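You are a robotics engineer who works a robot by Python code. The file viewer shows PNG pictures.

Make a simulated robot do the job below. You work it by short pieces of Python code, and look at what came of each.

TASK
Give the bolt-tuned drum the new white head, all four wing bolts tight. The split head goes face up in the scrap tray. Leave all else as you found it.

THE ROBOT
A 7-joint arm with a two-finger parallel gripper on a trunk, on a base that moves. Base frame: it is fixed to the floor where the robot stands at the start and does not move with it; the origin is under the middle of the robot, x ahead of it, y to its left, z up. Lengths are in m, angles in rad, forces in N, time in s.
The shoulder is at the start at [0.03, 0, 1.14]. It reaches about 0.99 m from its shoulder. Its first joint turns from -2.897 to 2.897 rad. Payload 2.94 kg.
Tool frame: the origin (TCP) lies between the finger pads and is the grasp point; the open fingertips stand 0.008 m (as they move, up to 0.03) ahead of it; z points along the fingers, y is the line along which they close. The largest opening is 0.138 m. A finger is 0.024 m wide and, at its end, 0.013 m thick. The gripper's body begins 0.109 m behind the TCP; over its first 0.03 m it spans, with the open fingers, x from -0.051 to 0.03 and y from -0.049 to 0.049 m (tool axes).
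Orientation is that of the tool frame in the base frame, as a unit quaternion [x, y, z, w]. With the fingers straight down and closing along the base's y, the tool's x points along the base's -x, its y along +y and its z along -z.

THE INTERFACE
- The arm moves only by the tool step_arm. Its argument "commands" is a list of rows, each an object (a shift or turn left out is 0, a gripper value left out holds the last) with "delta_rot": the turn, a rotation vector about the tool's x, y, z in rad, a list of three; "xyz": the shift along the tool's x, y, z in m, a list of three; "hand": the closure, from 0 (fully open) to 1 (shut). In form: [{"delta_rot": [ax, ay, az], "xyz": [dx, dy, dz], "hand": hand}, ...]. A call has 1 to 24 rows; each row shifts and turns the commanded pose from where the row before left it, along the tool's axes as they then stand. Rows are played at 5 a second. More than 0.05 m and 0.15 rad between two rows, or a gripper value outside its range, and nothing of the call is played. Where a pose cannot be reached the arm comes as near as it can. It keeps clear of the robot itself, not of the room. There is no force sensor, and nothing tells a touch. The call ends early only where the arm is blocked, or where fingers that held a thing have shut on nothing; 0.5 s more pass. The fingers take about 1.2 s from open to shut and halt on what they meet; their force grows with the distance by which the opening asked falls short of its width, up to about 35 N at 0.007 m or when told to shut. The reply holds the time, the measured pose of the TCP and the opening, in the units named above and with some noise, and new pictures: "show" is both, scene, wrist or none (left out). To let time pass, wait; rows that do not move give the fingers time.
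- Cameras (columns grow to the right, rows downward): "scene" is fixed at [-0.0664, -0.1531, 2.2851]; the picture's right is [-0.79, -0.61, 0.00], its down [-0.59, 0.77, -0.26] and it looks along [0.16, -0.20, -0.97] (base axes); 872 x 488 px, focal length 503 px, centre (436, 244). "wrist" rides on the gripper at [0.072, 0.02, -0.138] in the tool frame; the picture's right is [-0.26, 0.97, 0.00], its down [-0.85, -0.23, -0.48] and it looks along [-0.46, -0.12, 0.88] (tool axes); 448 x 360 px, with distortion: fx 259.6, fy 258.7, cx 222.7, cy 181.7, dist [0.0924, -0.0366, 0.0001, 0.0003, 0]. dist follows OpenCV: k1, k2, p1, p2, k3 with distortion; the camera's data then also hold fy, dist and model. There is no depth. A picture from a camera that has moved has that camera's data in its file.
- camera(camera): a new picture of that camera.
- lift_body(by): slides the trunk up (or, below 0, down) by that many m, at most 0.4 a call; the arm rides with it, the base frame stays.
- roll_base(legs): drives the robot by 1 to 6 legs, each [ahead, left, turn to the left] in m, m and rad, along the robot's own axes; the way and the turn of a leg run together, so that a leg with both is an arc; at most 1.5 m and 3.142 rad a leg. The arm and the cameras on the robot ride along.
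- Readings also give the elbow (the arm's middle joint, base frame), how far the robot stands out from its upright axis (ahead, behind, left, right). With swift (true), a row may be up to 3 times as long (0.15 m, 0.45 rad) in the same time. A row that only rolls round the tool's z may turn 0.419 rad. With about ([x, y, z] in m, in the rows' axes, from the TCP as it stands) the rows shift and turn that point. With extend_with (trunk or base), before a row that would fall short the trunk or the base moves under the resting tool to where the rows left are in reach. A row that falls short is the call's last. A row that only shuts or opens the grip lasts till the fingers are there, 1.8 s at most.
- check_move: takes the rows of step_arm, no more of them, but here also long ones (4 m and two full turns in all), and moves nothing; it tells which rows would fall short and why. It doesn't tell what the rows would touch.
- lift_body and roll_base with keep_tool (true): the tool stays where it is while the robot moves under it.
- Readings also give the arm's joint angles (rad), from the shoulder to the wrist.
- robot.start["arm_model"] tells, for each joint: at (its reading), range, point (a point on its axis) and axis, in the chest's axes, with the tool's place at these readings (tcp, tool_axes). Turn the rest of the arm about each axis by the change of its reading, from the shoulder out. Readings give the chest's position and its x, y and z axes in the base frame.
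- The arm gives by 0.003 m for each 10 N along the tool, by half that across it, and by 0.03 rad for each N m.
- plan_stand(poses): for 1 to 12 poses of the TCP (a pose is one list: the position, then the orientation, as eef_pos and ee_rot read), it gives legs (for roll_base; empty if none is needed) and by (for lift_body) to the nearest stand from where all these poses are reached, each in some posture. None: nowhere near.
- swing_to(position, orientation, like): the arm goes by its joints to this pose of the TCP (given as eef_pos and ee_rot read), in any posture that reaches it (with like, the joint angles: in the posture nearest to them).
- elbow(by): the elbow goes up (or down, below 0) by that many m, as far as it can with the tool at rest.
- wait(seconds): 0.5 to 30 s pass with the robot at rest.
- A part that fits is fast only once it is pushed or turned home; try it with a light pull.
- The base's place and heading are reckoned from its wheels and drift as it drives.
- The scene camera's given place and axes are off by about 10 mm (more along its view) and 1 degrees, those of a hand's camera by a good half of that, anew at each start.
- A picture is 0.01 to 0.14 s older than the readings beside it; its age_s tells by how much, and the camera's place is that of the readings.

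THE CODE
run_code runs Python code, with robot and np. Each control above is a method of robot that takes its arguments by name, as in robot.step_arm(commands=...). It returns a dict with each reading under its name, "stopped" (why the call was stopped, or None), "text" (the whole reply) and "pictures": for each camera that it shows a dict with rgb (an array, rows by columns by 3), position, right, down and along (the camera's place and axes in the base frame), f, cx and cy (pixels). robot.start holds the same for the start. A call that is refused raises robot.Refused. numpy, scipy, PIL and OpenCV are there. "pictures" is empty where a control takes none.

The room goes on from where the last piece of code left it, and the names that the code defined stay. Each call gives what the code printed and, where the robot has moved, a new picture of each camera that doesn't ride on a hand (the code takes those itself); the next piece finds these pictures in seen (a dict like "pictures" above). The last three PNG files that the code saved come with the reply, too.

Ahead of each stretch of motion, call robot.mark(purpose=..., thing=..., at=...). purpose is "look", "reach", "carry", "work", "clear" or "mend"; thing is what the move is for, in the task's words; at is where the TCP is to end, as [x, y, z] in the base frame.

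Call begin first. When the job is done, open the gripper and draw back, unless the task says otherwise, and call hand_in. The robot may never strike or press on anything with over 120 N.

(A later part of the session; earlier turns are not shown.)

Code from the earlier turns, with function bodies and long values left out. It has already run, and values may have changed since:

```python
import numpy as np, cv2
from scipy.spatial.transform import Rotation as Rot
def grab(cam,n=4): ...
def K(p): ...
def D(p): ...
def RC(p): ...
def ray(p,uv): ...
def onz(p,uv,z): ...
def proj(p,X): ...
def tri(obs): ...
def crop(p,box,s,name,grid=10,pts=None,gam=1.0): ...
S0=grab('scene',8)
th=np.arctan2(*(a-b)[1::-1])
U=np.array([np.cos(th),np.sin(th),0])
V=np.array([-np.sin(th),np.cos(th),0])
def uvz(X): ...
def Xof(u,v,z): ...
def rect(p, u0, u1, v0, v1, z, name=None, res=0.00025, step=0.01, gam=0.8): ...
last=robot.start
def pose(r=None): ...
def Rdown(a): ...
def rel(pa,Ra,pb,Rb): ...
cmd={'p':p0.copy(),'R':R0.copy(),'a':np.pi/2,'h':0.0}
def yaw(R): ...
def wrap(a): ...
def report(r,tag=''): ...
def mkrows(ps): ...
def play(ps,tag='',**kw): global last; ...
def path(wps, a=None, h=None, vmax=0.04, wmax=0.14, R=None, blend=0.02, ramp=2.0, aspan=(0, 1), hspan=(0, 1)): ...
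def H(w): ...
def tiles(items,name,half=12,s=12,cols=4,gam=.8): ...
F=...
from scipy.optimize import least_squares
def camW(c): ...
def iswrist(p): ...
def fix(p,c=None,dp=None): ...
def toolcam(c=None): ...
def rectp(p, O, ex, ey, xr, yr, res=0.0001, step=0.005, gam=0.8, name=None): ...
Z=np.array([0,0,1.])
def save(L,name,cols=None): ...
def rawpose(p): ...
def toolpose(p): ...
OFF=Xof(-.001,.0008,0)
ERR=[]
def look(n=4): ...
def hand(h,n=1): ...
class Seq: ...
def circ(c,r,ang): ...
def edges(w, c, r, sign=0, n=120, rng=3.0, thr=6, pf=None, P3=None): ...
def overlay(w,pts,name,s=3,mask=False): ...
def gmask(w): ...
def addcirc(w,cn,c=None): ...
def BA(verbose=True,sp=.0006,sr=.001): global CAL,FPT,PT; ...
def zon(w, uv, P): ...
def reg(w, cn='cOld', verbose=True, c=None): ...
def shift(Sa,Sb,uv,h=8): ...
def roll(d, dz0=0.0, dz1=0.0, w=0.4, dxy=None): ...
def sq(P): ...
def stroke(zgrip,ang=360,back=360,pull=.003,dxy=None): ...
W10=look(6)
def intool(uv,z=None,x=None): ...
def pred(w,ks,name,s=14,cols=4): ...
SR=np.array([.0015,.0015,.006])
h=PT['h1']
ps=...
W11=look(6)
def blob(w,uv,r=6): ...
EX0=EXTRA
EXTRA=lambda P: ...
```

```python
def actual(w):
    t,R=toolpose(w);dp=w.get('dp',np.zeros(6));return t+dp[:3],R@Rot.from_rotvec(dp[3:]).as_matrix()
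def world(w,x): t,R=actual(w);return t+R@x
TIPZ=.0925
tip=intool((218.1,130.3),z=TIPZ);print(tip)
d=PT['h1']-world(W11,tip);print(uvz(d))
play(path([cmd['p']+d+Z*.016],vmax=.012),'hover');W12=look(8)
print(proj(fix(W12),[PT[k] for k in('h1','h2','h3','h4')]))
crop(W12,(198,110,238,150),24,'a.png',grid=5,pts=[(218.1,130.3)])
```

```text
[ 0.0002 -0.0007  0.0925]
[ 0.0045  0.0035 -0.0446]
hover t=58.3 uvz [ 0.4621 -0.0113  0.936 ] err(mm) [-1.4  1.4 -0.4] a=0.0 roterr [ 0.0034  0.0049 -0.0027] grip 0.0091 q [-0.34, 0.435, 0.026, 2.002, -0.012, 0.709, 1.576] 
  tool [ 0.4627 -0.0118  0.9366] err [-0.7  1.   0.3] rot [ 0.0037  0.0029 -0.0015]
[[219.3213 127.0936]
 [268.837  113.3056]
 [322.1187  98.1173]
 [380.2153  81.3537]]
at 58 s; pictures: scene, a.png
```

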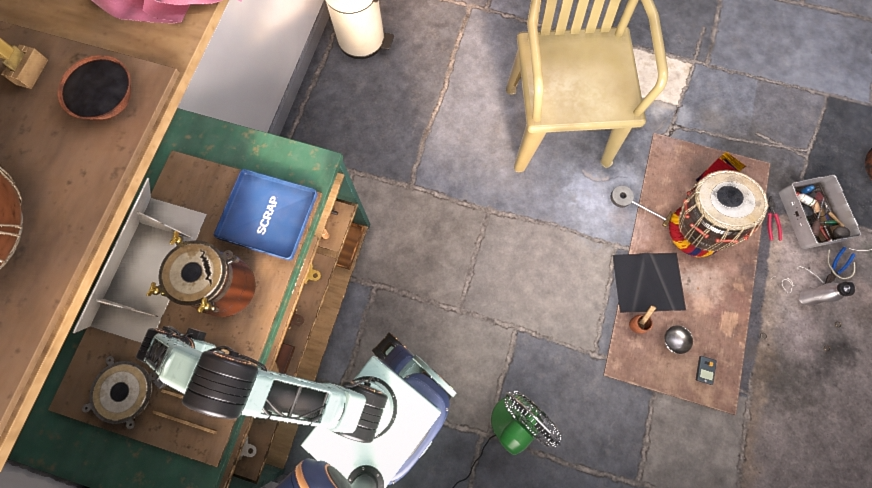

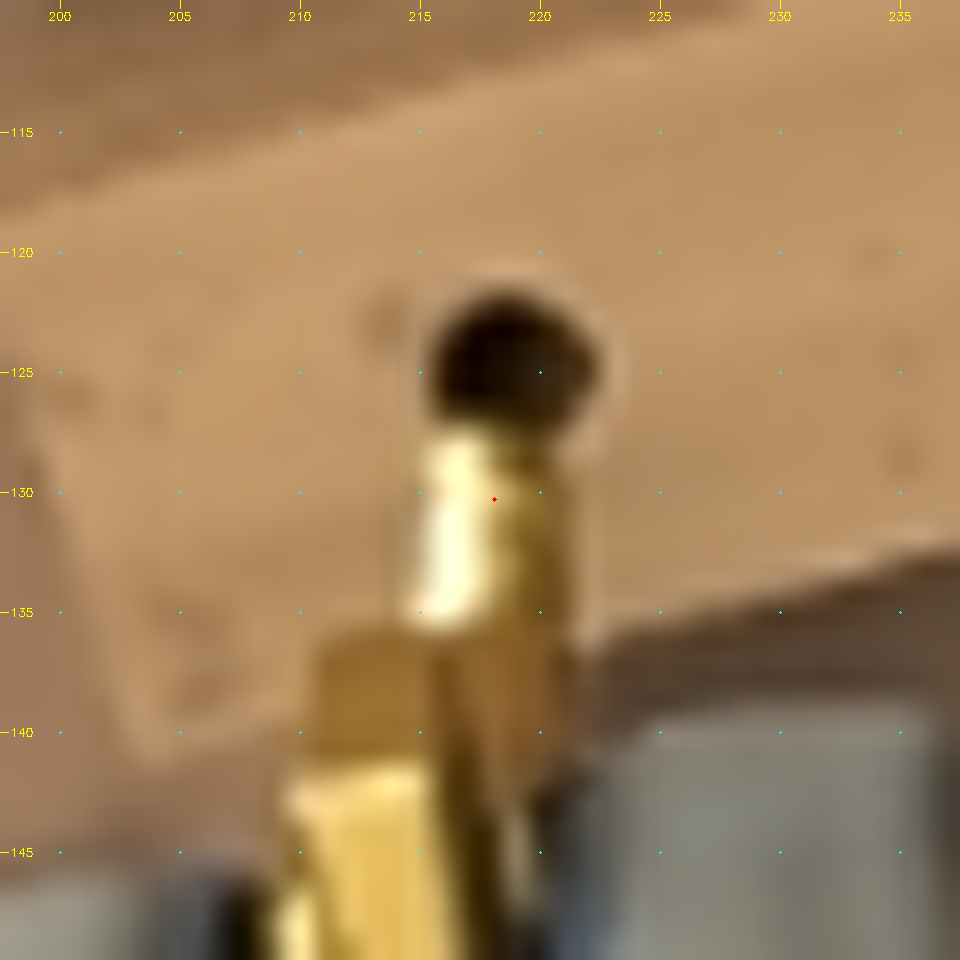

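```python
F['h1'].append((W12,(218.9,125.0)))
for k in('h2','h3','h4'): F[k].append((W12,blob(W12,proj(fix(W12),PT[k])[0]-[.4,2])))
BA(sp=.0008,sr=SR,verbose=False)
print([uvz(PT[k]) for k in('h1','h2','h3','h4')])
tip=intool((218.2,130.3),z=TIPZ)
d=PT['h1']-world(W12,tip);print(uvz(d))
```

```text
cal [ 0.0019  0.0029 -0.007  -0.0141  0.0056 -0.0043  0.0012 -0.0154 -0.0005
  0.0026 -0.0108 -0.0179] 
sd [0.0006 0.0003 0.0018 0.0015 0.0014 0.0009 0.0056 0.005  0.0049 0.0032
 0.0032 0.003 ] {'dot': np.float64(0.02689797737105526), 'ring': np.float64(0.05548929216786838)}
dp [[ -0.8   0.9   1.   -0.1   1.5   1.2]
 [  0.1  -0.4   0.5   1.   -0.3 -10.3]
 [ -0.2   0.5   0.    0.7   0.1  -7. ]
 [ -0.1  -0.1  -0.3  -0.8  -0.    7.3]
 [  0.5  -0.3  -1.7   0.6  -1.    5.4]
 [  0.7  -0.1  -0.6  -1.5   0.2   4.2]
 [ -0.8   0.    0.2   0.3   0.1  -6.7]
 [  0.3  -0.   -0.1  -0.   -0.6  -6.1]
 [  0.1  -0.2   0.5  -0.1  -0.1  -4.4]]
sd {'notchA': [0.4, 0.4, 1.8], 'notchD': [0.8, 0.6, 1.8], 'h1': [0.6, 0.7, 2.1], 'h2': [0.6, 0.7, 2.1], 'notchC': [0.8, 1.0, 1.8], 'notchB': [0.6, 0.8, 1.8], 'nA4': [0.4, 0.4, 1.8], 'nA5': [0.4, 0.4, 1.8], 'nA9': [0.5, 0.4, 1.9], 'h3': [0.7, 0.7, 2.1], 'h4': [0.9, 0.9, 2.1], 'cOld': [0.5, 0.6, 1.8]}
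[array([ 0.462 , -0.0118,  0.827 ]), array([ 0.5118, -0.011 ,  0.827 ]), array([ 0.5616, -0.0101,  0.827 ]), array([ 0.6113, -0.0092,  0.827 ])]
[ 0.0002 -0.0005 -0.0175]
at 58 s; pictures: none, as the robot has not moved
```

```python
def regpts(w,obs,verbose=True,yawp=.006):
    def res(d):
        f=fix(w,dp=np.r_[d[:3],0,0,d[3]])
        return np.concatenate([(proj(f,X)[0]-uv)/.15 for X,uv in obs]+[d[:3]/.0015,[d[3]/yawp]])
    s=least_squares(res,np.zeros(4),x_scale=.001);w['dp']=np.r_[s.x[:3],0,0,s.x[3]];t=actual(w)[0]
    if verbose: print('  reg tool',uvz(t),'vs cmd',np.round(uvz(t-w['cmd'])*1e3,1),'yaw',s.x[3].round(4),'res',np.round(s.fun[:-4]*.15,2))
    return t
def reghole(w,ks): return regpts(w,[(PT[k],blob(w,proj(fix(w),PT[k])[0],7)) for k in ks])
play(path([cmd['p']+d*[1,1,.5],cmd['p']+d-Z*.006],vmax=.006),'in');w=look(4);t=reghole(w,('h2','h3','h4'))
crop(w,(198,110,238,150),16,'a.png',grid=5)
if t[2]-cmd['p'][2]<.0018:
    play(path([cmd['p']-Z*.022],vmax=.007),'in');w=look(4);t=reghole(w,('h2','h3','h4'))
    crop(w,(180,100,300,200),8,'b.png',grid=10)
```

```text
in t=59.8 uvz [ 0.4648 -0.0111  0.9118] err(mm) [ 1.1  2.1 -1.1] a=0.0 roterr [ 0.0034  0.0049 -0.0027] grip 0.0091 q [-0.344, 0.483, 0.023, 2.011, -0.012, 0.649, 1.576] 
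  tool [ 0.4635 -0.012   0.9124] err [ 0.5  1.7 -0.9] rot [ 0.003   0.0028 -0.0006]
  reg tool [ 0.4635 -0.0115  0.9131] vs cmd [-0.2  1.7  0.1] yaw -0.0066 res [-0.02  0.08  0.03 -0.09 -0.01  0.01]
in t=61.3 uvz [ 0.4623 -0.0115  0.8906] err(mm) [-1.4  1.7 -0.3] a=0.0 roterr [ 0.0034  0.0049 -0.0027] grip 0.0091 q [-0.346, 0.529, 0.019, 2.018, -0.012, 0.597, 1.574] 
  tool [ 0.4628 -0.0118  0.8908] err [-0.8  1.9 -0.3] rot [ 0.0037  0.0038 -0.0016]
  reg tool [ 0.463  -0.0116  0.8918] vs cmd [-0.7  1.6  0.9] yaw -0.0055 res [ 0.01  0.04 -0.04 -0.03  0.03 -0.01]
at 61 s; pictures: scene, a.png, b.png
```

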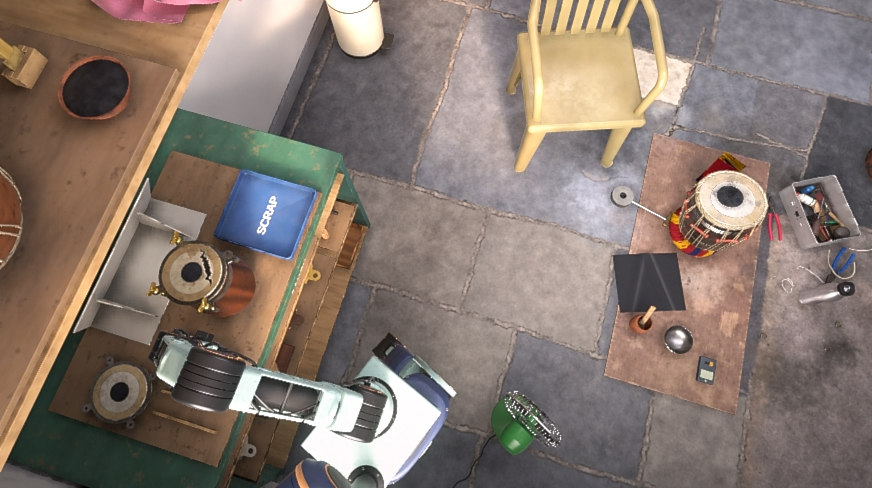

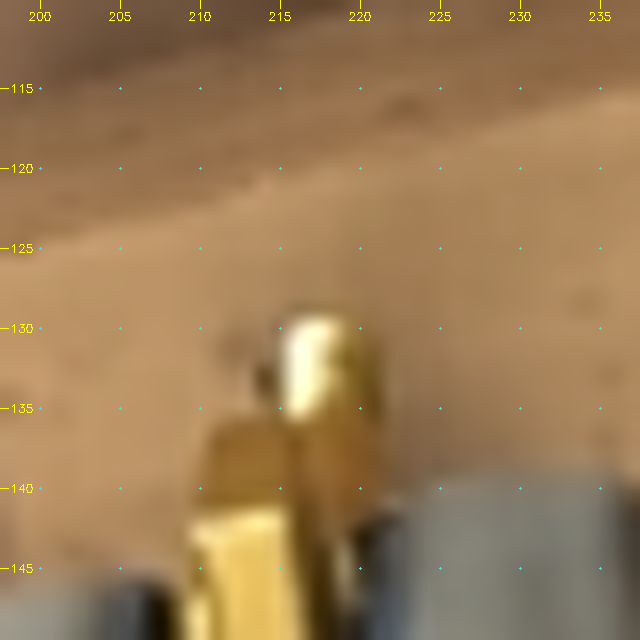

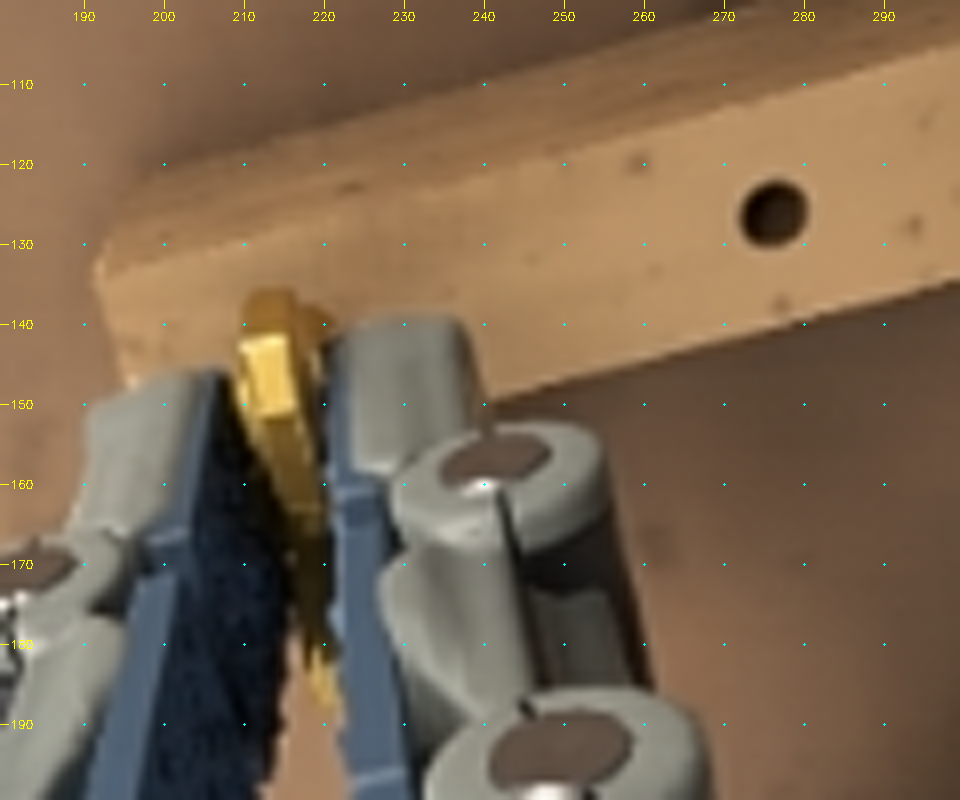

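```python
Wh=w
play(path([cmd['p']-Z*.009],vmax=.006),'in');w=look(4);t=reghole(w,('h2','h3','h4'));print(shift(Wh,w,(214,148),6))
Wh=w
rectp(W11,PT['h2']+V*.012,U,Z,(-.09,.14),(-.07,.02),res=.0002,step=.01,name='a.png');
```

```text
in t=62.3 uvz [ 0.4622 -0.0122  0.8847] err(mm) [-1.5  1.   2.8] a=0.0 roterr [ 0.0034  0.0049 -0.0027] grip 0.0091 q [-0.346, 0.546, 0.019, 2.018, -0.012, 0.581, 1.574] 
  tool [ 0.4629 -0.0123  0.8831] err [-0.7  1.   2.3] rot [ 0.0015  0.0024 -0.0027]
  reg tool [ 0.463  -0.0118  0.884 ] vs cmd [-0.7  1.4  2.1] yaw -0.0056 res [ 0.03 -0.02 -0.08  0.07  0.05 -0.05]
(array([ 0.07, -0.06]), 0.994)
at 62 s; pictures: scene, a.png
```

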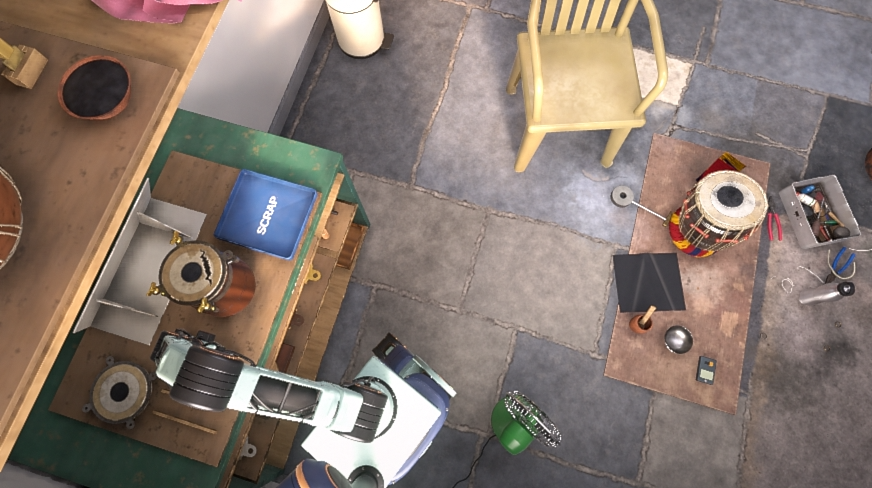

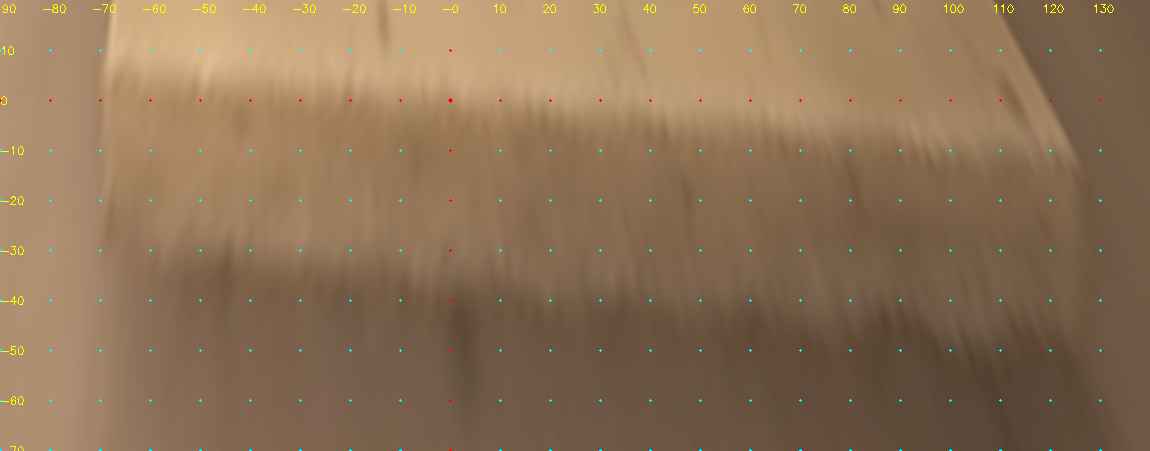

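```python
PARK={'h1':cmd['p'].copy()}
def notchpx(w,P=None):
    uv=proj(fix(w),P)[0] if P is not None else np.array([218,164.5])
    return uv
tgt=PT['notchB']+Z*.0185-OFF
robot.mark(purpose='clear',thing='wing bolt in the block',at=(cmd['p']+Z*.04).tolist())
play(hand(H(.022)),'open')
robot.mark(purpose='reach',thing='near left wing bolt',at=tgt.tolist())
with Seq() as s:
    s.add(path([np.r_[cmd['p'][:2],1.125],np.r_[tgt[:2],1.125],tgt],a=th+np.radians(5),blend=.04,vmax=.03,ramp=3))
print(len(s.ps));play(s.ps,'toB');WB=look(6);reg(WB)
pred(WB,['notchB','notchC','notchD','earA','h1','h2','h3','h4'],'a.png');crop(WB,(0,0,448,360),3,'b.png',grid=20)
```

```text
open t=62.9 uvz [ 0.4632 -0.0118  0.8824] err(mm) [-0.5  1.4  0.5] a=0.0 roterr [0.0034 0.0049 0.0056] grip 0.0219 q [-0.349, 0.55, 0.016, 2.019, -0.01, 0.576, 1.581] 
16
toB t=66.6 uvz [ 0.4883 -0.1218  1.0697] err(mm) [-0.6  2.  -2. ] a=5.0 roterr [ 0.0051 -0.0032  0.0019] grip 0.0219 q [-0.18, 0.323, -0.061, 1.716, 0.019, 1.107, 1.234] 
  tool [ 0.4883 -0.1227  1.0712] err [-0.3  1.5 -0.9] rot [ 0.0047 -0.0025  0.0044]
  reg tool [ 0.4871 -0.1217  1.0726] vs cmd [-1.9  2.1  0.9] n [86, 70] med 0.17
notchB [219.5 165.1]
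notchC [436.7 125.7]
notchD [406.7 277. ]
earA [246.8 275.7]
h1 [184.2   6.6]
h2 [224.3  -3.1]
h3 [265.9 -13.5]
h4 [309.2 -24.8]
at 67 s; pictures: scene, a.png, b.png
```

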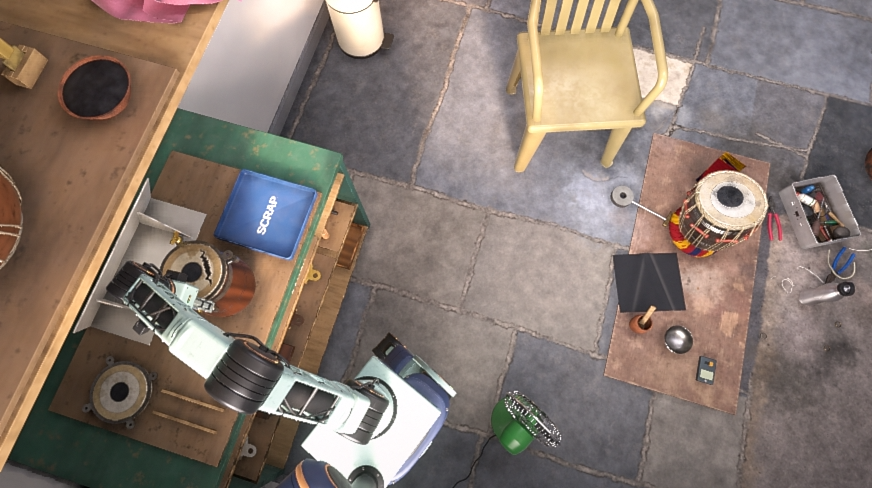

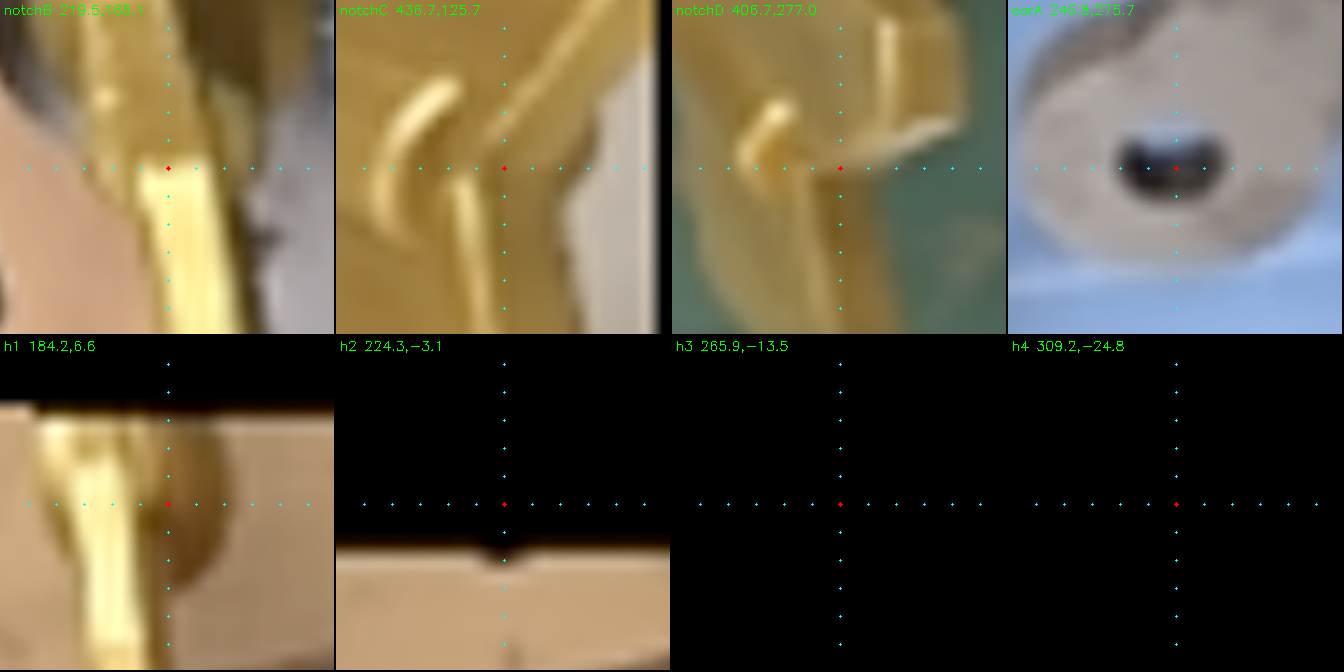

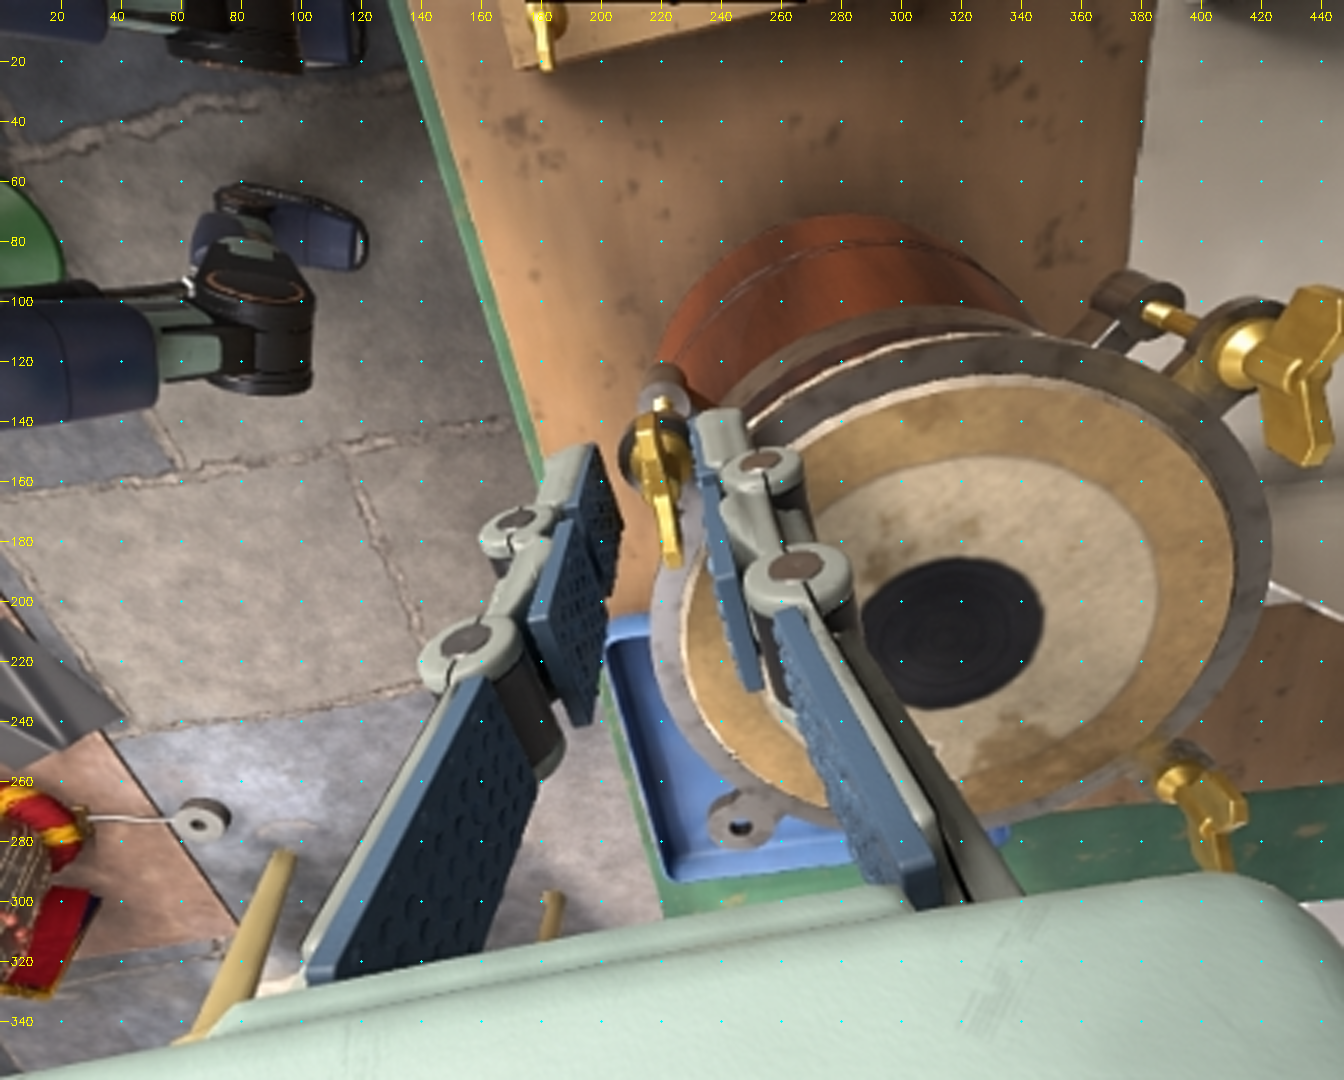

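```python
F['notchB'].append((WB,(220.0,164.5)));F['notchC'].append((WB,(437.0,125.6)));F['notchD'].append((WB,(406.9,277.3)));addcirc(WB,'cOld')
print(last["joints allow a turn about the tool's z of"])
def centre(w,uv,z=.0187):
    x=intool(uv,z=z);print('  notch in tool',np.round(x*1e3,1));return cmd['R']@(x*[1,1,0])
d=centre(WB,(220.0,164.5))
with Seq() as s:
    s.add([(cmd['p']+d,cmd['R'].copy(),cmd['a'],H(.016))]);s.add(hand(1.))
play(s.ps,'grip');assert .007<last['grip_width']<.012
GZ={'B':cmd['p'].copy(),'A':Xof(.4917,-.2619,1.0714)}
robot.mark(purpose='work',thing='unscrew near left wing bolt',at=cmd['p'].tolist())
play(roll(np.radians(245),dz1=.0006),'turn');print(last["joints allow a turn about the tool's z of"])
w=look(6);reg(w);WB2=w
crop(w,(0,0,448,360),3,'b.png',grid=20)
S2=grab('scene',4);print(shift(S0,S2,(175,238)))
```

```text
[1.92, -5.061]
  notch in tool [-0.6  1.4 18.7]
grip t=67.5 uvz [ 0.4906 -0.1223  1.0702] err(mm) [ 0.2  2.  -1.5] a=5.0 roterr [0.     0.     0.0019] grip 0.009 q [-0.176, 0.323, -0.061, 1.717, 0.023, 1.101, 1.229] 
turn t=70.5 uvz [ 0.488  -0.1231  1.0717] err(mm) [-2.4  1.1 -0.6] a=250.0 roterr [-0.002  -0.      0.0064] grip 0.0096 q [0.382, 0.382, 0.644, 1.716, -0.251, 1.127, -2.815] 
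[6.109, -0.873]
  tool [ 0.4893 -0.1234  1.0722] err [-1.2  1.  -0. ] rot [-0.0013  0.0017  0.0072]
  reg tool [ 0.4877 -0.1239  1.0722] vs cmd [-2.7  0.4 -0.1] n [53, 53] med 0.2
(array([-0.11, -0.15]), 0.909)
at 70 s; pictures: scene, b.png
```

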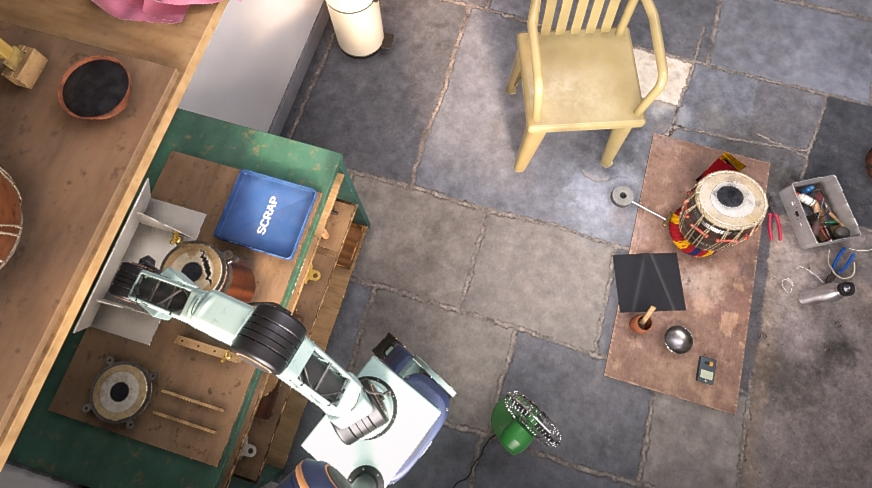

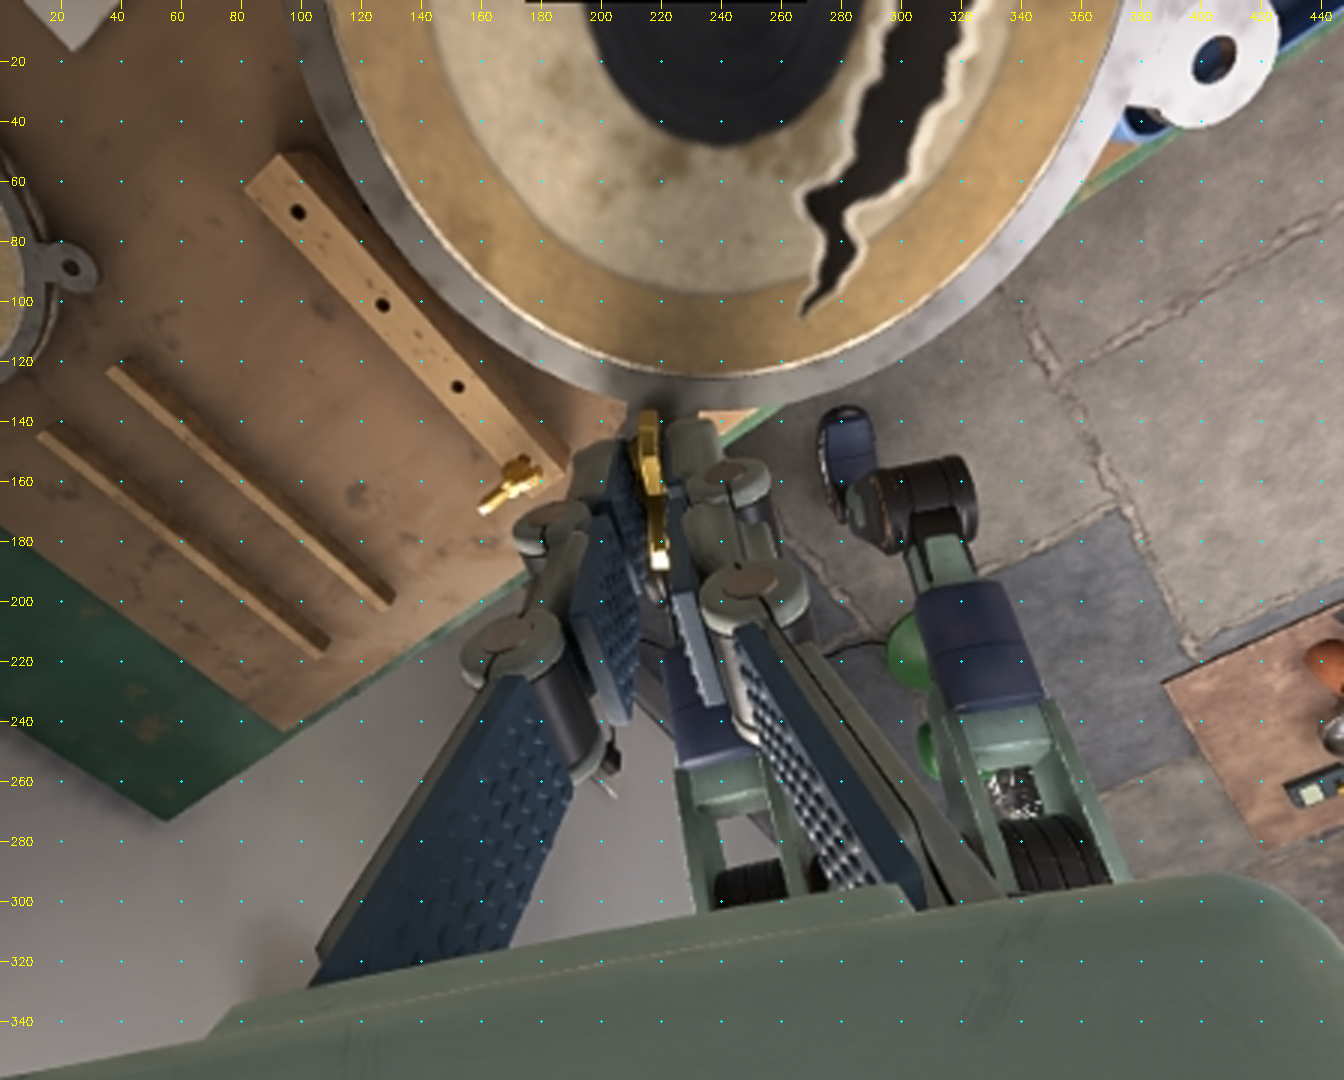

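```python
def adeg(): return np.degrees(cmd['a']-th)
def regrip(a_to,z,dxy=None,quiet=False):
    with Seq() as s:
        s.add(hand(H(.048)));s.add(roll(np.radians(a_to-adeg()),dz0=z-cmd['p'][2],dxy=dxy));s.add(hand(1.))
    c=robot.check_move(commands=mkrows(s.ps))['text']
    assert c.startswith('every row'),c
    play(s.ps,'back');assert .007<last['grip_width']<.012
def turn(a_to,dz0=0,dz1=0):
    ps=roll(np.radians(a_to-adeg()),dz0=dz0,dz1=dz1)
    c=robot.check_move(commands=mkrows(ps))['text']
    assert c.startswith('every row'),c
    play(ps,'turn')
z0=GZ['B'][2]
regrip(-97,z0+.0007,dxy=-U*.0006);GZ['B']=GZ['B']-U*.0006;turn(272,.0005,.0005)
regrip(-88,z0+.0017);turn(272,.0005,.0005)
regrip(-88,z0+.0027);turn(272,.0005,.0005)
regrip(-88,z0+.0037);turn(35,.001,.003)
w=look(4);t=reg(w)
crop(w,(0,0,448,360),3,'b.png',grid=20)
```

```text
back t=76.0 uvz [ 0.4876 -0.123   1.0715] err(mm) [-2.2  1.3 -0.9] a=-97.0 roterr [-0.0022  0.0017  0.0087] grip 0.0096 q [-0.435, 0.339, -0.38, 1.719, 0.136, 1.108, 2.92] 
turn t=80.2 uvz [ 0.4877 -0.1231  1.0735] err(mm) [-2.1  1.2  0.1] a=272.0 roterr [-0.0008  0.0039 -0.0003] grip 0.0096 q [0.667, 0.518, 1.066, 1.717, -0.487, 1.196, -3.011] 
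back t=85.7 uvz [ 0.4875 -0.1231  1.0737] err(mm) [-2.3  1.1  0.3] a=-88.0 roterr [0.002  0.0004 0.0079] grip 0.0096 q [-0.183, 0.319, -0.07, 1.717, 0.026, 1.105, 2.854] 
turn t=89.7 uvz [ 0.4892 -0.1226  1.0737] err(mm) [-0.6  1.7 -0.7] a=272.0 roterr [ 0.0004 -0.002   0.0036] grip 0.0096 q [0.703, 0.564, 1.141, 1.71, -0.543, 1.23, -2.964] 
back t=95.2 uvz [ 0.4891 -0.1226  1.0736] err(mm) [-0.7  1.7 -0.8] a=-88.0 roterr [0.     0.     0.0099] grip 0.0096 q [-0.157, 0.318, -0.037, 1.716, 0.012, 1.107, 2.866] 
turn t=99.2 uvz [ 0.4886 -0.1221  1.0744] err(mm) [-1.2  2.2 -1. ] a=272.0 roterr [-0.0055 -0.0032  0.0059] grip 0.0096 q [0.714, 0.574, 1.168, 1.709, -0.562, 1.241, -2.946] 
back t=104.7 uvz [ 0.4892 -0.1221  1.0742] err(mm) [-0.6  2.2 -1.2] a=-88.0 roterr [ 0.0004 -0.002   0.0059] grip 0.0096 q [-0.141, 0.319, -0.016, 1.707, 0.003, 1.117, 2.875] 
turn t=106.7 uvz [ 0.4898 -0.1223  1.0791] err(mm) [ 0.   2.  -0.3] a=35.0 roterr [-0.0044 -0.0007  0.0022] grip 0.0093 q [0.14, 0.328, 0.332, 1.703, -0.117, 1.126, 0.82] 
  tool [ 0.4892 -0.1232  1.0799] err [-0.1  1.4  1.1] rot [-0.0004 -0.0032  0.0027]
  reg tool [ 0.4872 -0.1233  1.081 ] vs cmd [-2.6  1.   1.6] n [33, 46] med 0.14
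at 107 s; pictures: scene, b.png
```

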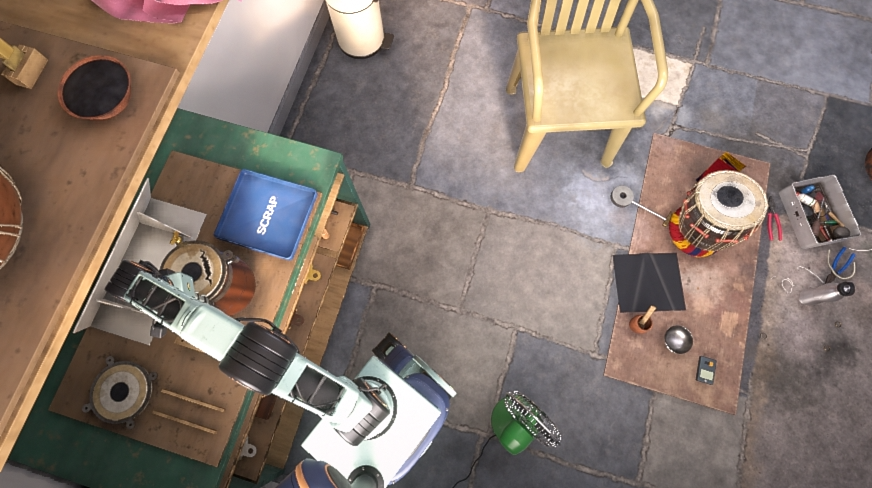

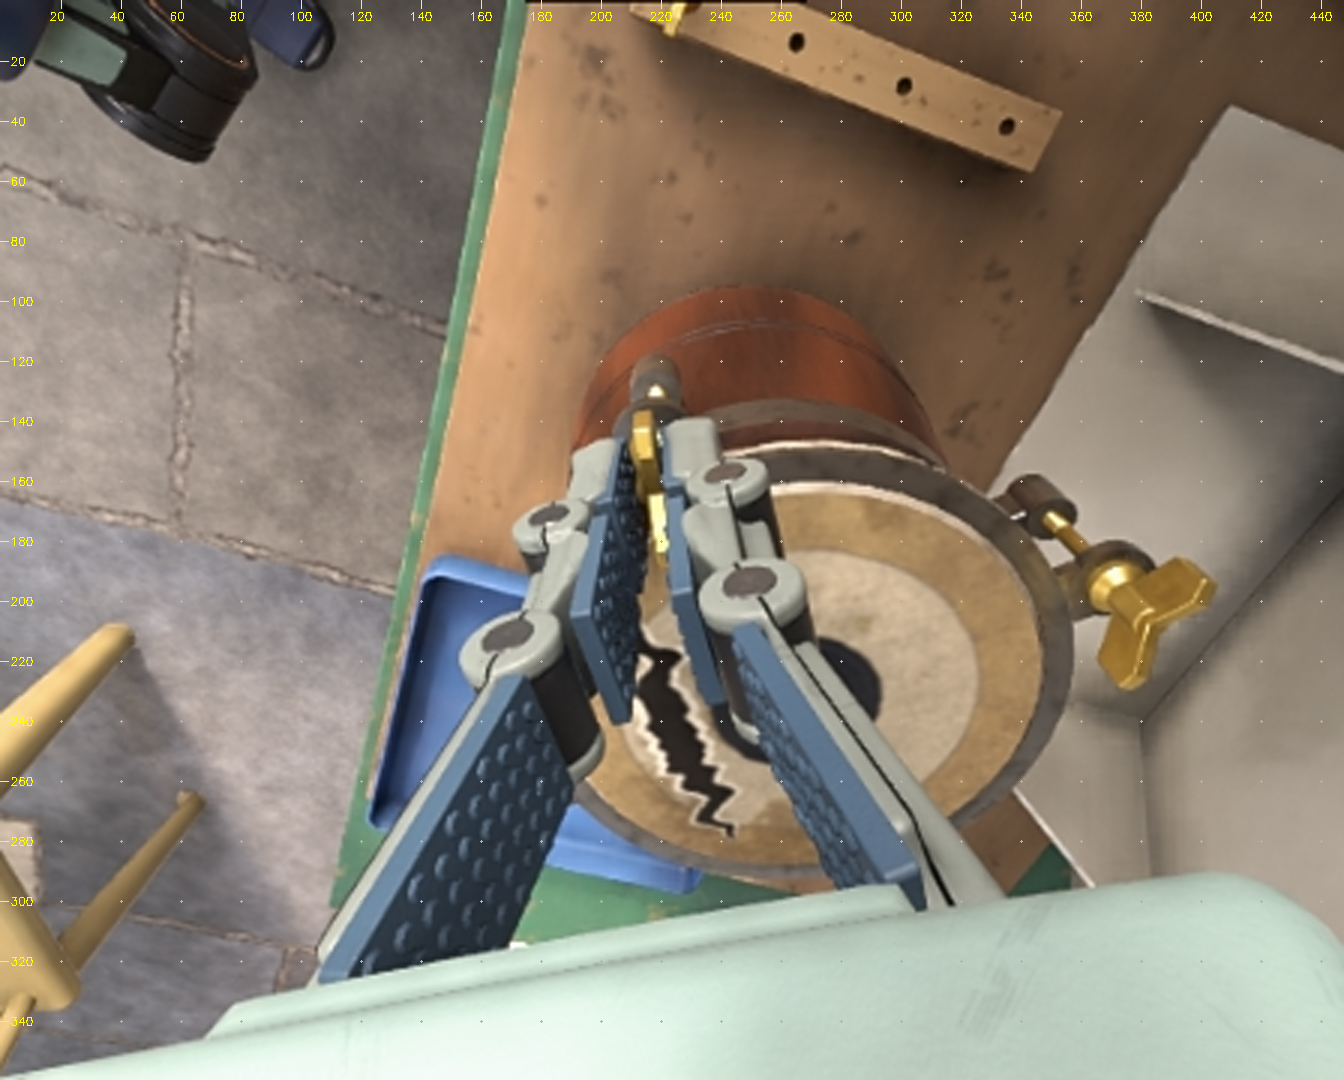

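```python
WB3=w
for ww in (WB2,WB3):
    for k in('h2','h3','h4'): F[k].append((ww,blob(ww,proj(fix(ww),PT[k])[0],6)))
    addcirc(ww,'cOld')
def carry_to_block(k):
    tgt=PARK['h1']+PT[k]-PT['h1']-U*.0004
    robot.mark(purpose='carry',thing='wing bolt to the holed block',at=(tgt+Z*.002).tolist())
    ps=path([np.r_[cmd['p'][:2],1.175],np.r_[tgt[:2],1.175],np.r_[tgt[:2],.9385]],a=th,blend=.04,vmax=.03,ramp=4,aspan=(.1,.8));print(len(ps))
    play(ps,'carry');w=look(8)
    print(proj(fix(w),[PT[k] for k in('h1','h2','h3','h4')]))
    crop(w,(198,110,238,150),24,'a.png',grid=5,pts=[(218.1,130.3)]);crop(w,(0,0,448,360),2,'b.png',grid=20)
    return w
w=carry_to_block('h2')
```

```text
18
carry t=110.5 uvz [ 0.513  -0.0115  0.939 ] err(mm) [-0.1  0.9  0.5] a=0.0 roterr [-0.0005  0.0028  0.0028] grip 0.0093 q [-0.154, 0.546, 0.265, 1.82, -0.188, 0.803, 1.723] 
  tool [ 0.5123 -0.0116  0.9388] err [-0.5  0.7  0.6] rot [0.0019 0.0033 0.0027]
[[172.1994 137.2045]
 [218.6763 124.3299]
 [267.6962 110.3518]
 [320.4287  94.9469]]
at 111 s; pictures: scene, a.png, b.png
```

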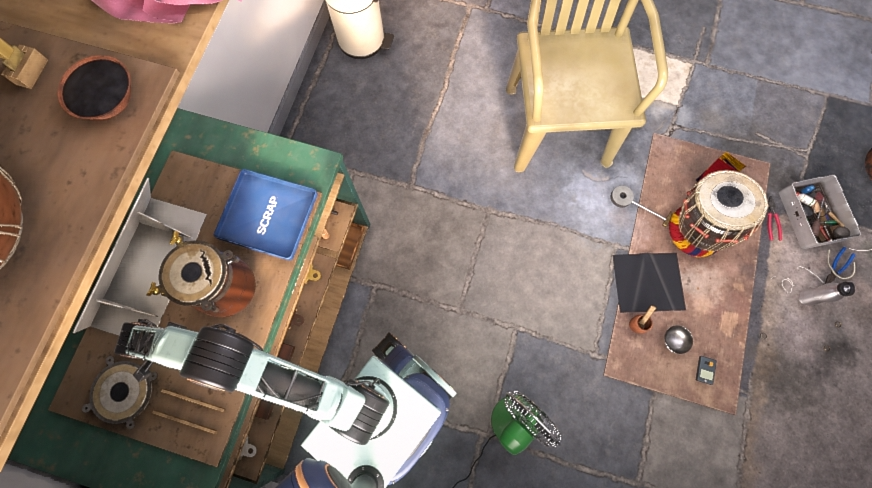

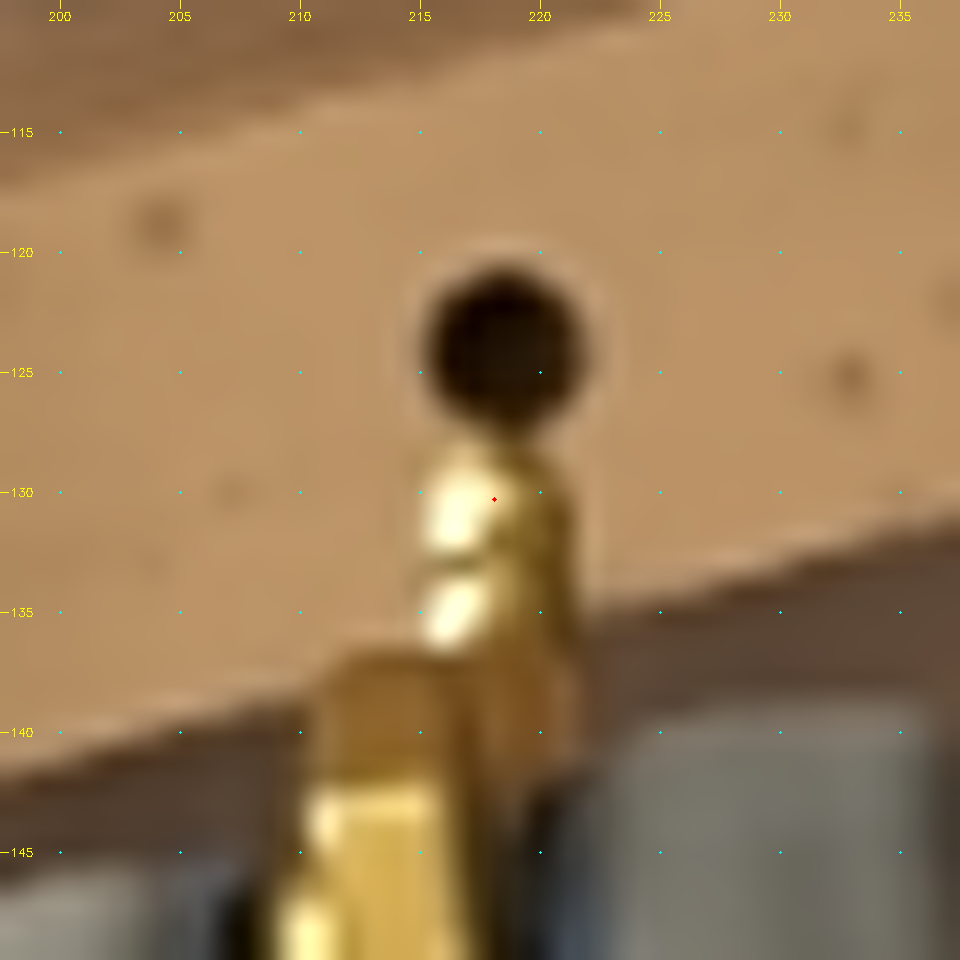

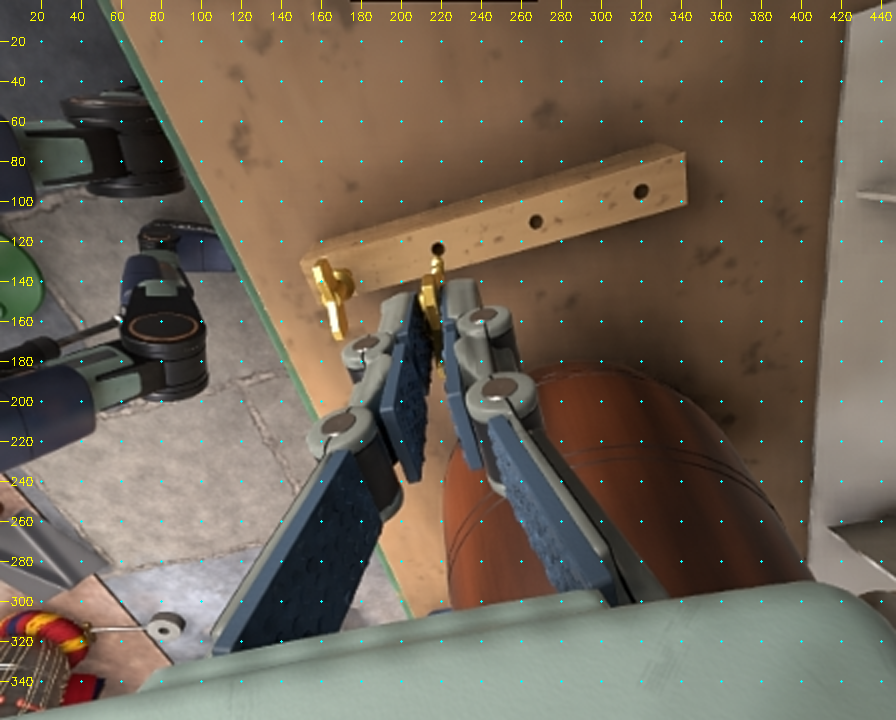

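```python
def park(w,k,holeuv,tipuv,others,tipz=.092):
    regpts(w,[(PT[k],holeuv)]+[(PT[j],blob(w,proj(fix(w),PT[j])[0],7)) for j in others])
    d=PT[k]-world(w,intool(tipuv,z=tipz));print('to hole',np.round(uvz(d)*1e3,1))
    assert np.linalg.norm(d[:2])<.004
    play(path([cmd['p']+d*[1,1,.5],cmd['p']+d-Z*.008],vmax=.008),'in');w2=look(2)
    crop(w2,(198,110,238,150),16,'c.png',grid=5)
    assert ERR[-1][2]<.0025
    with Seq() as s:
        s.add(path([cmd['p']-Z*.0275],vmax=.009));s.add(hand(H(.022)))
    play(s.ps,'set');PARK[k]=cmd['p'].copy()
def to_bolt(b,name,a=5):
    tgt=GZ['B']+PT['notch'+b]-PT['notchB']
    robot.mark(purpose='reach',thing=name,at=tgt.tolist())
    ps=path([np.r_[cmd['p'][:2],1.13],np.r_[tgt[:2],1.13],tgt],a=th+np.radians(a),blend=.04,vmax=.03,ramp=3);print(len(ps))
    play(ps,'to'+b);w=look(6);reg(w);print(last["joints allow a turn about the tool's z of"])
    pred(w,['notch'+b],'a.png',s=24,cols=1);crop(w,(0,0,448,360),3,'b.png',grid=20)
    return w
park(w,'h2',(218.5,124.2),(218.3,130.7),('h3','h4'))
WC=to_bolt('C','far left wing bolt')
```

```text
reg tool [ 0.5125 -0.0116  0.9392] vs cmd [-0.6  0.7  0.7] yaw -0.0041 res [ 0.02  0.03 -0.03 -0.01  0.02 -0.02]
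to hole [ -0.    0.2 -20.2]
in t=112.0 uvz [ 0.5128 -0.0106  0.911 ] err(mm) [-0.3  1.6  0.7] a=0.0 roterr [-0.0005  0.0028  0.0028] grip 0.0093 q [-0.171, 0.595, 0.248, 1.831, -0.202, 0.742, 1.737] 
  tool [ 0.5126 -0.0109  0.911 ] err [0.2 1.8 1.3] rot [0.0021 0.0005 0.0039]
set t=113.7 uvz [ 0.5127 -0.0115  0.8813] err(mm) [-0.4  0.7 -1.5] a=0.0 roterr [-0.0005  0.0028  0.0028] grip 0.0219 q [-0.185, 0.649, 0.227, 1.838, -0.216, 0.681, 1.745] 
18
toC t=117.9 uvz [ 0.6263 -0.1213  1.0714] err(mm) [-1.2  0.1 -0.2] a=5.0 roterr [ 0.0017 -0.0011  0.008 ] grip 0.0219 q [-0.035, 0.723, 0.278, 1.094, -0.187, 1.351, 1.414] 
  tool [ 0.6266 -0.121   1.0716] err [-0.9  0.   0.1] rot [0.0006 0.001  0.0094]
  reg tool [ 0.6255 -0.1211  1.0728] vs cmd [-2.   0.3  1.2] n [7, 68] med 0.19
[1.745, -4.712]
notchC [218.  162.3]
at 118 s; pictures: scene, c.png, a.png, b.png
```

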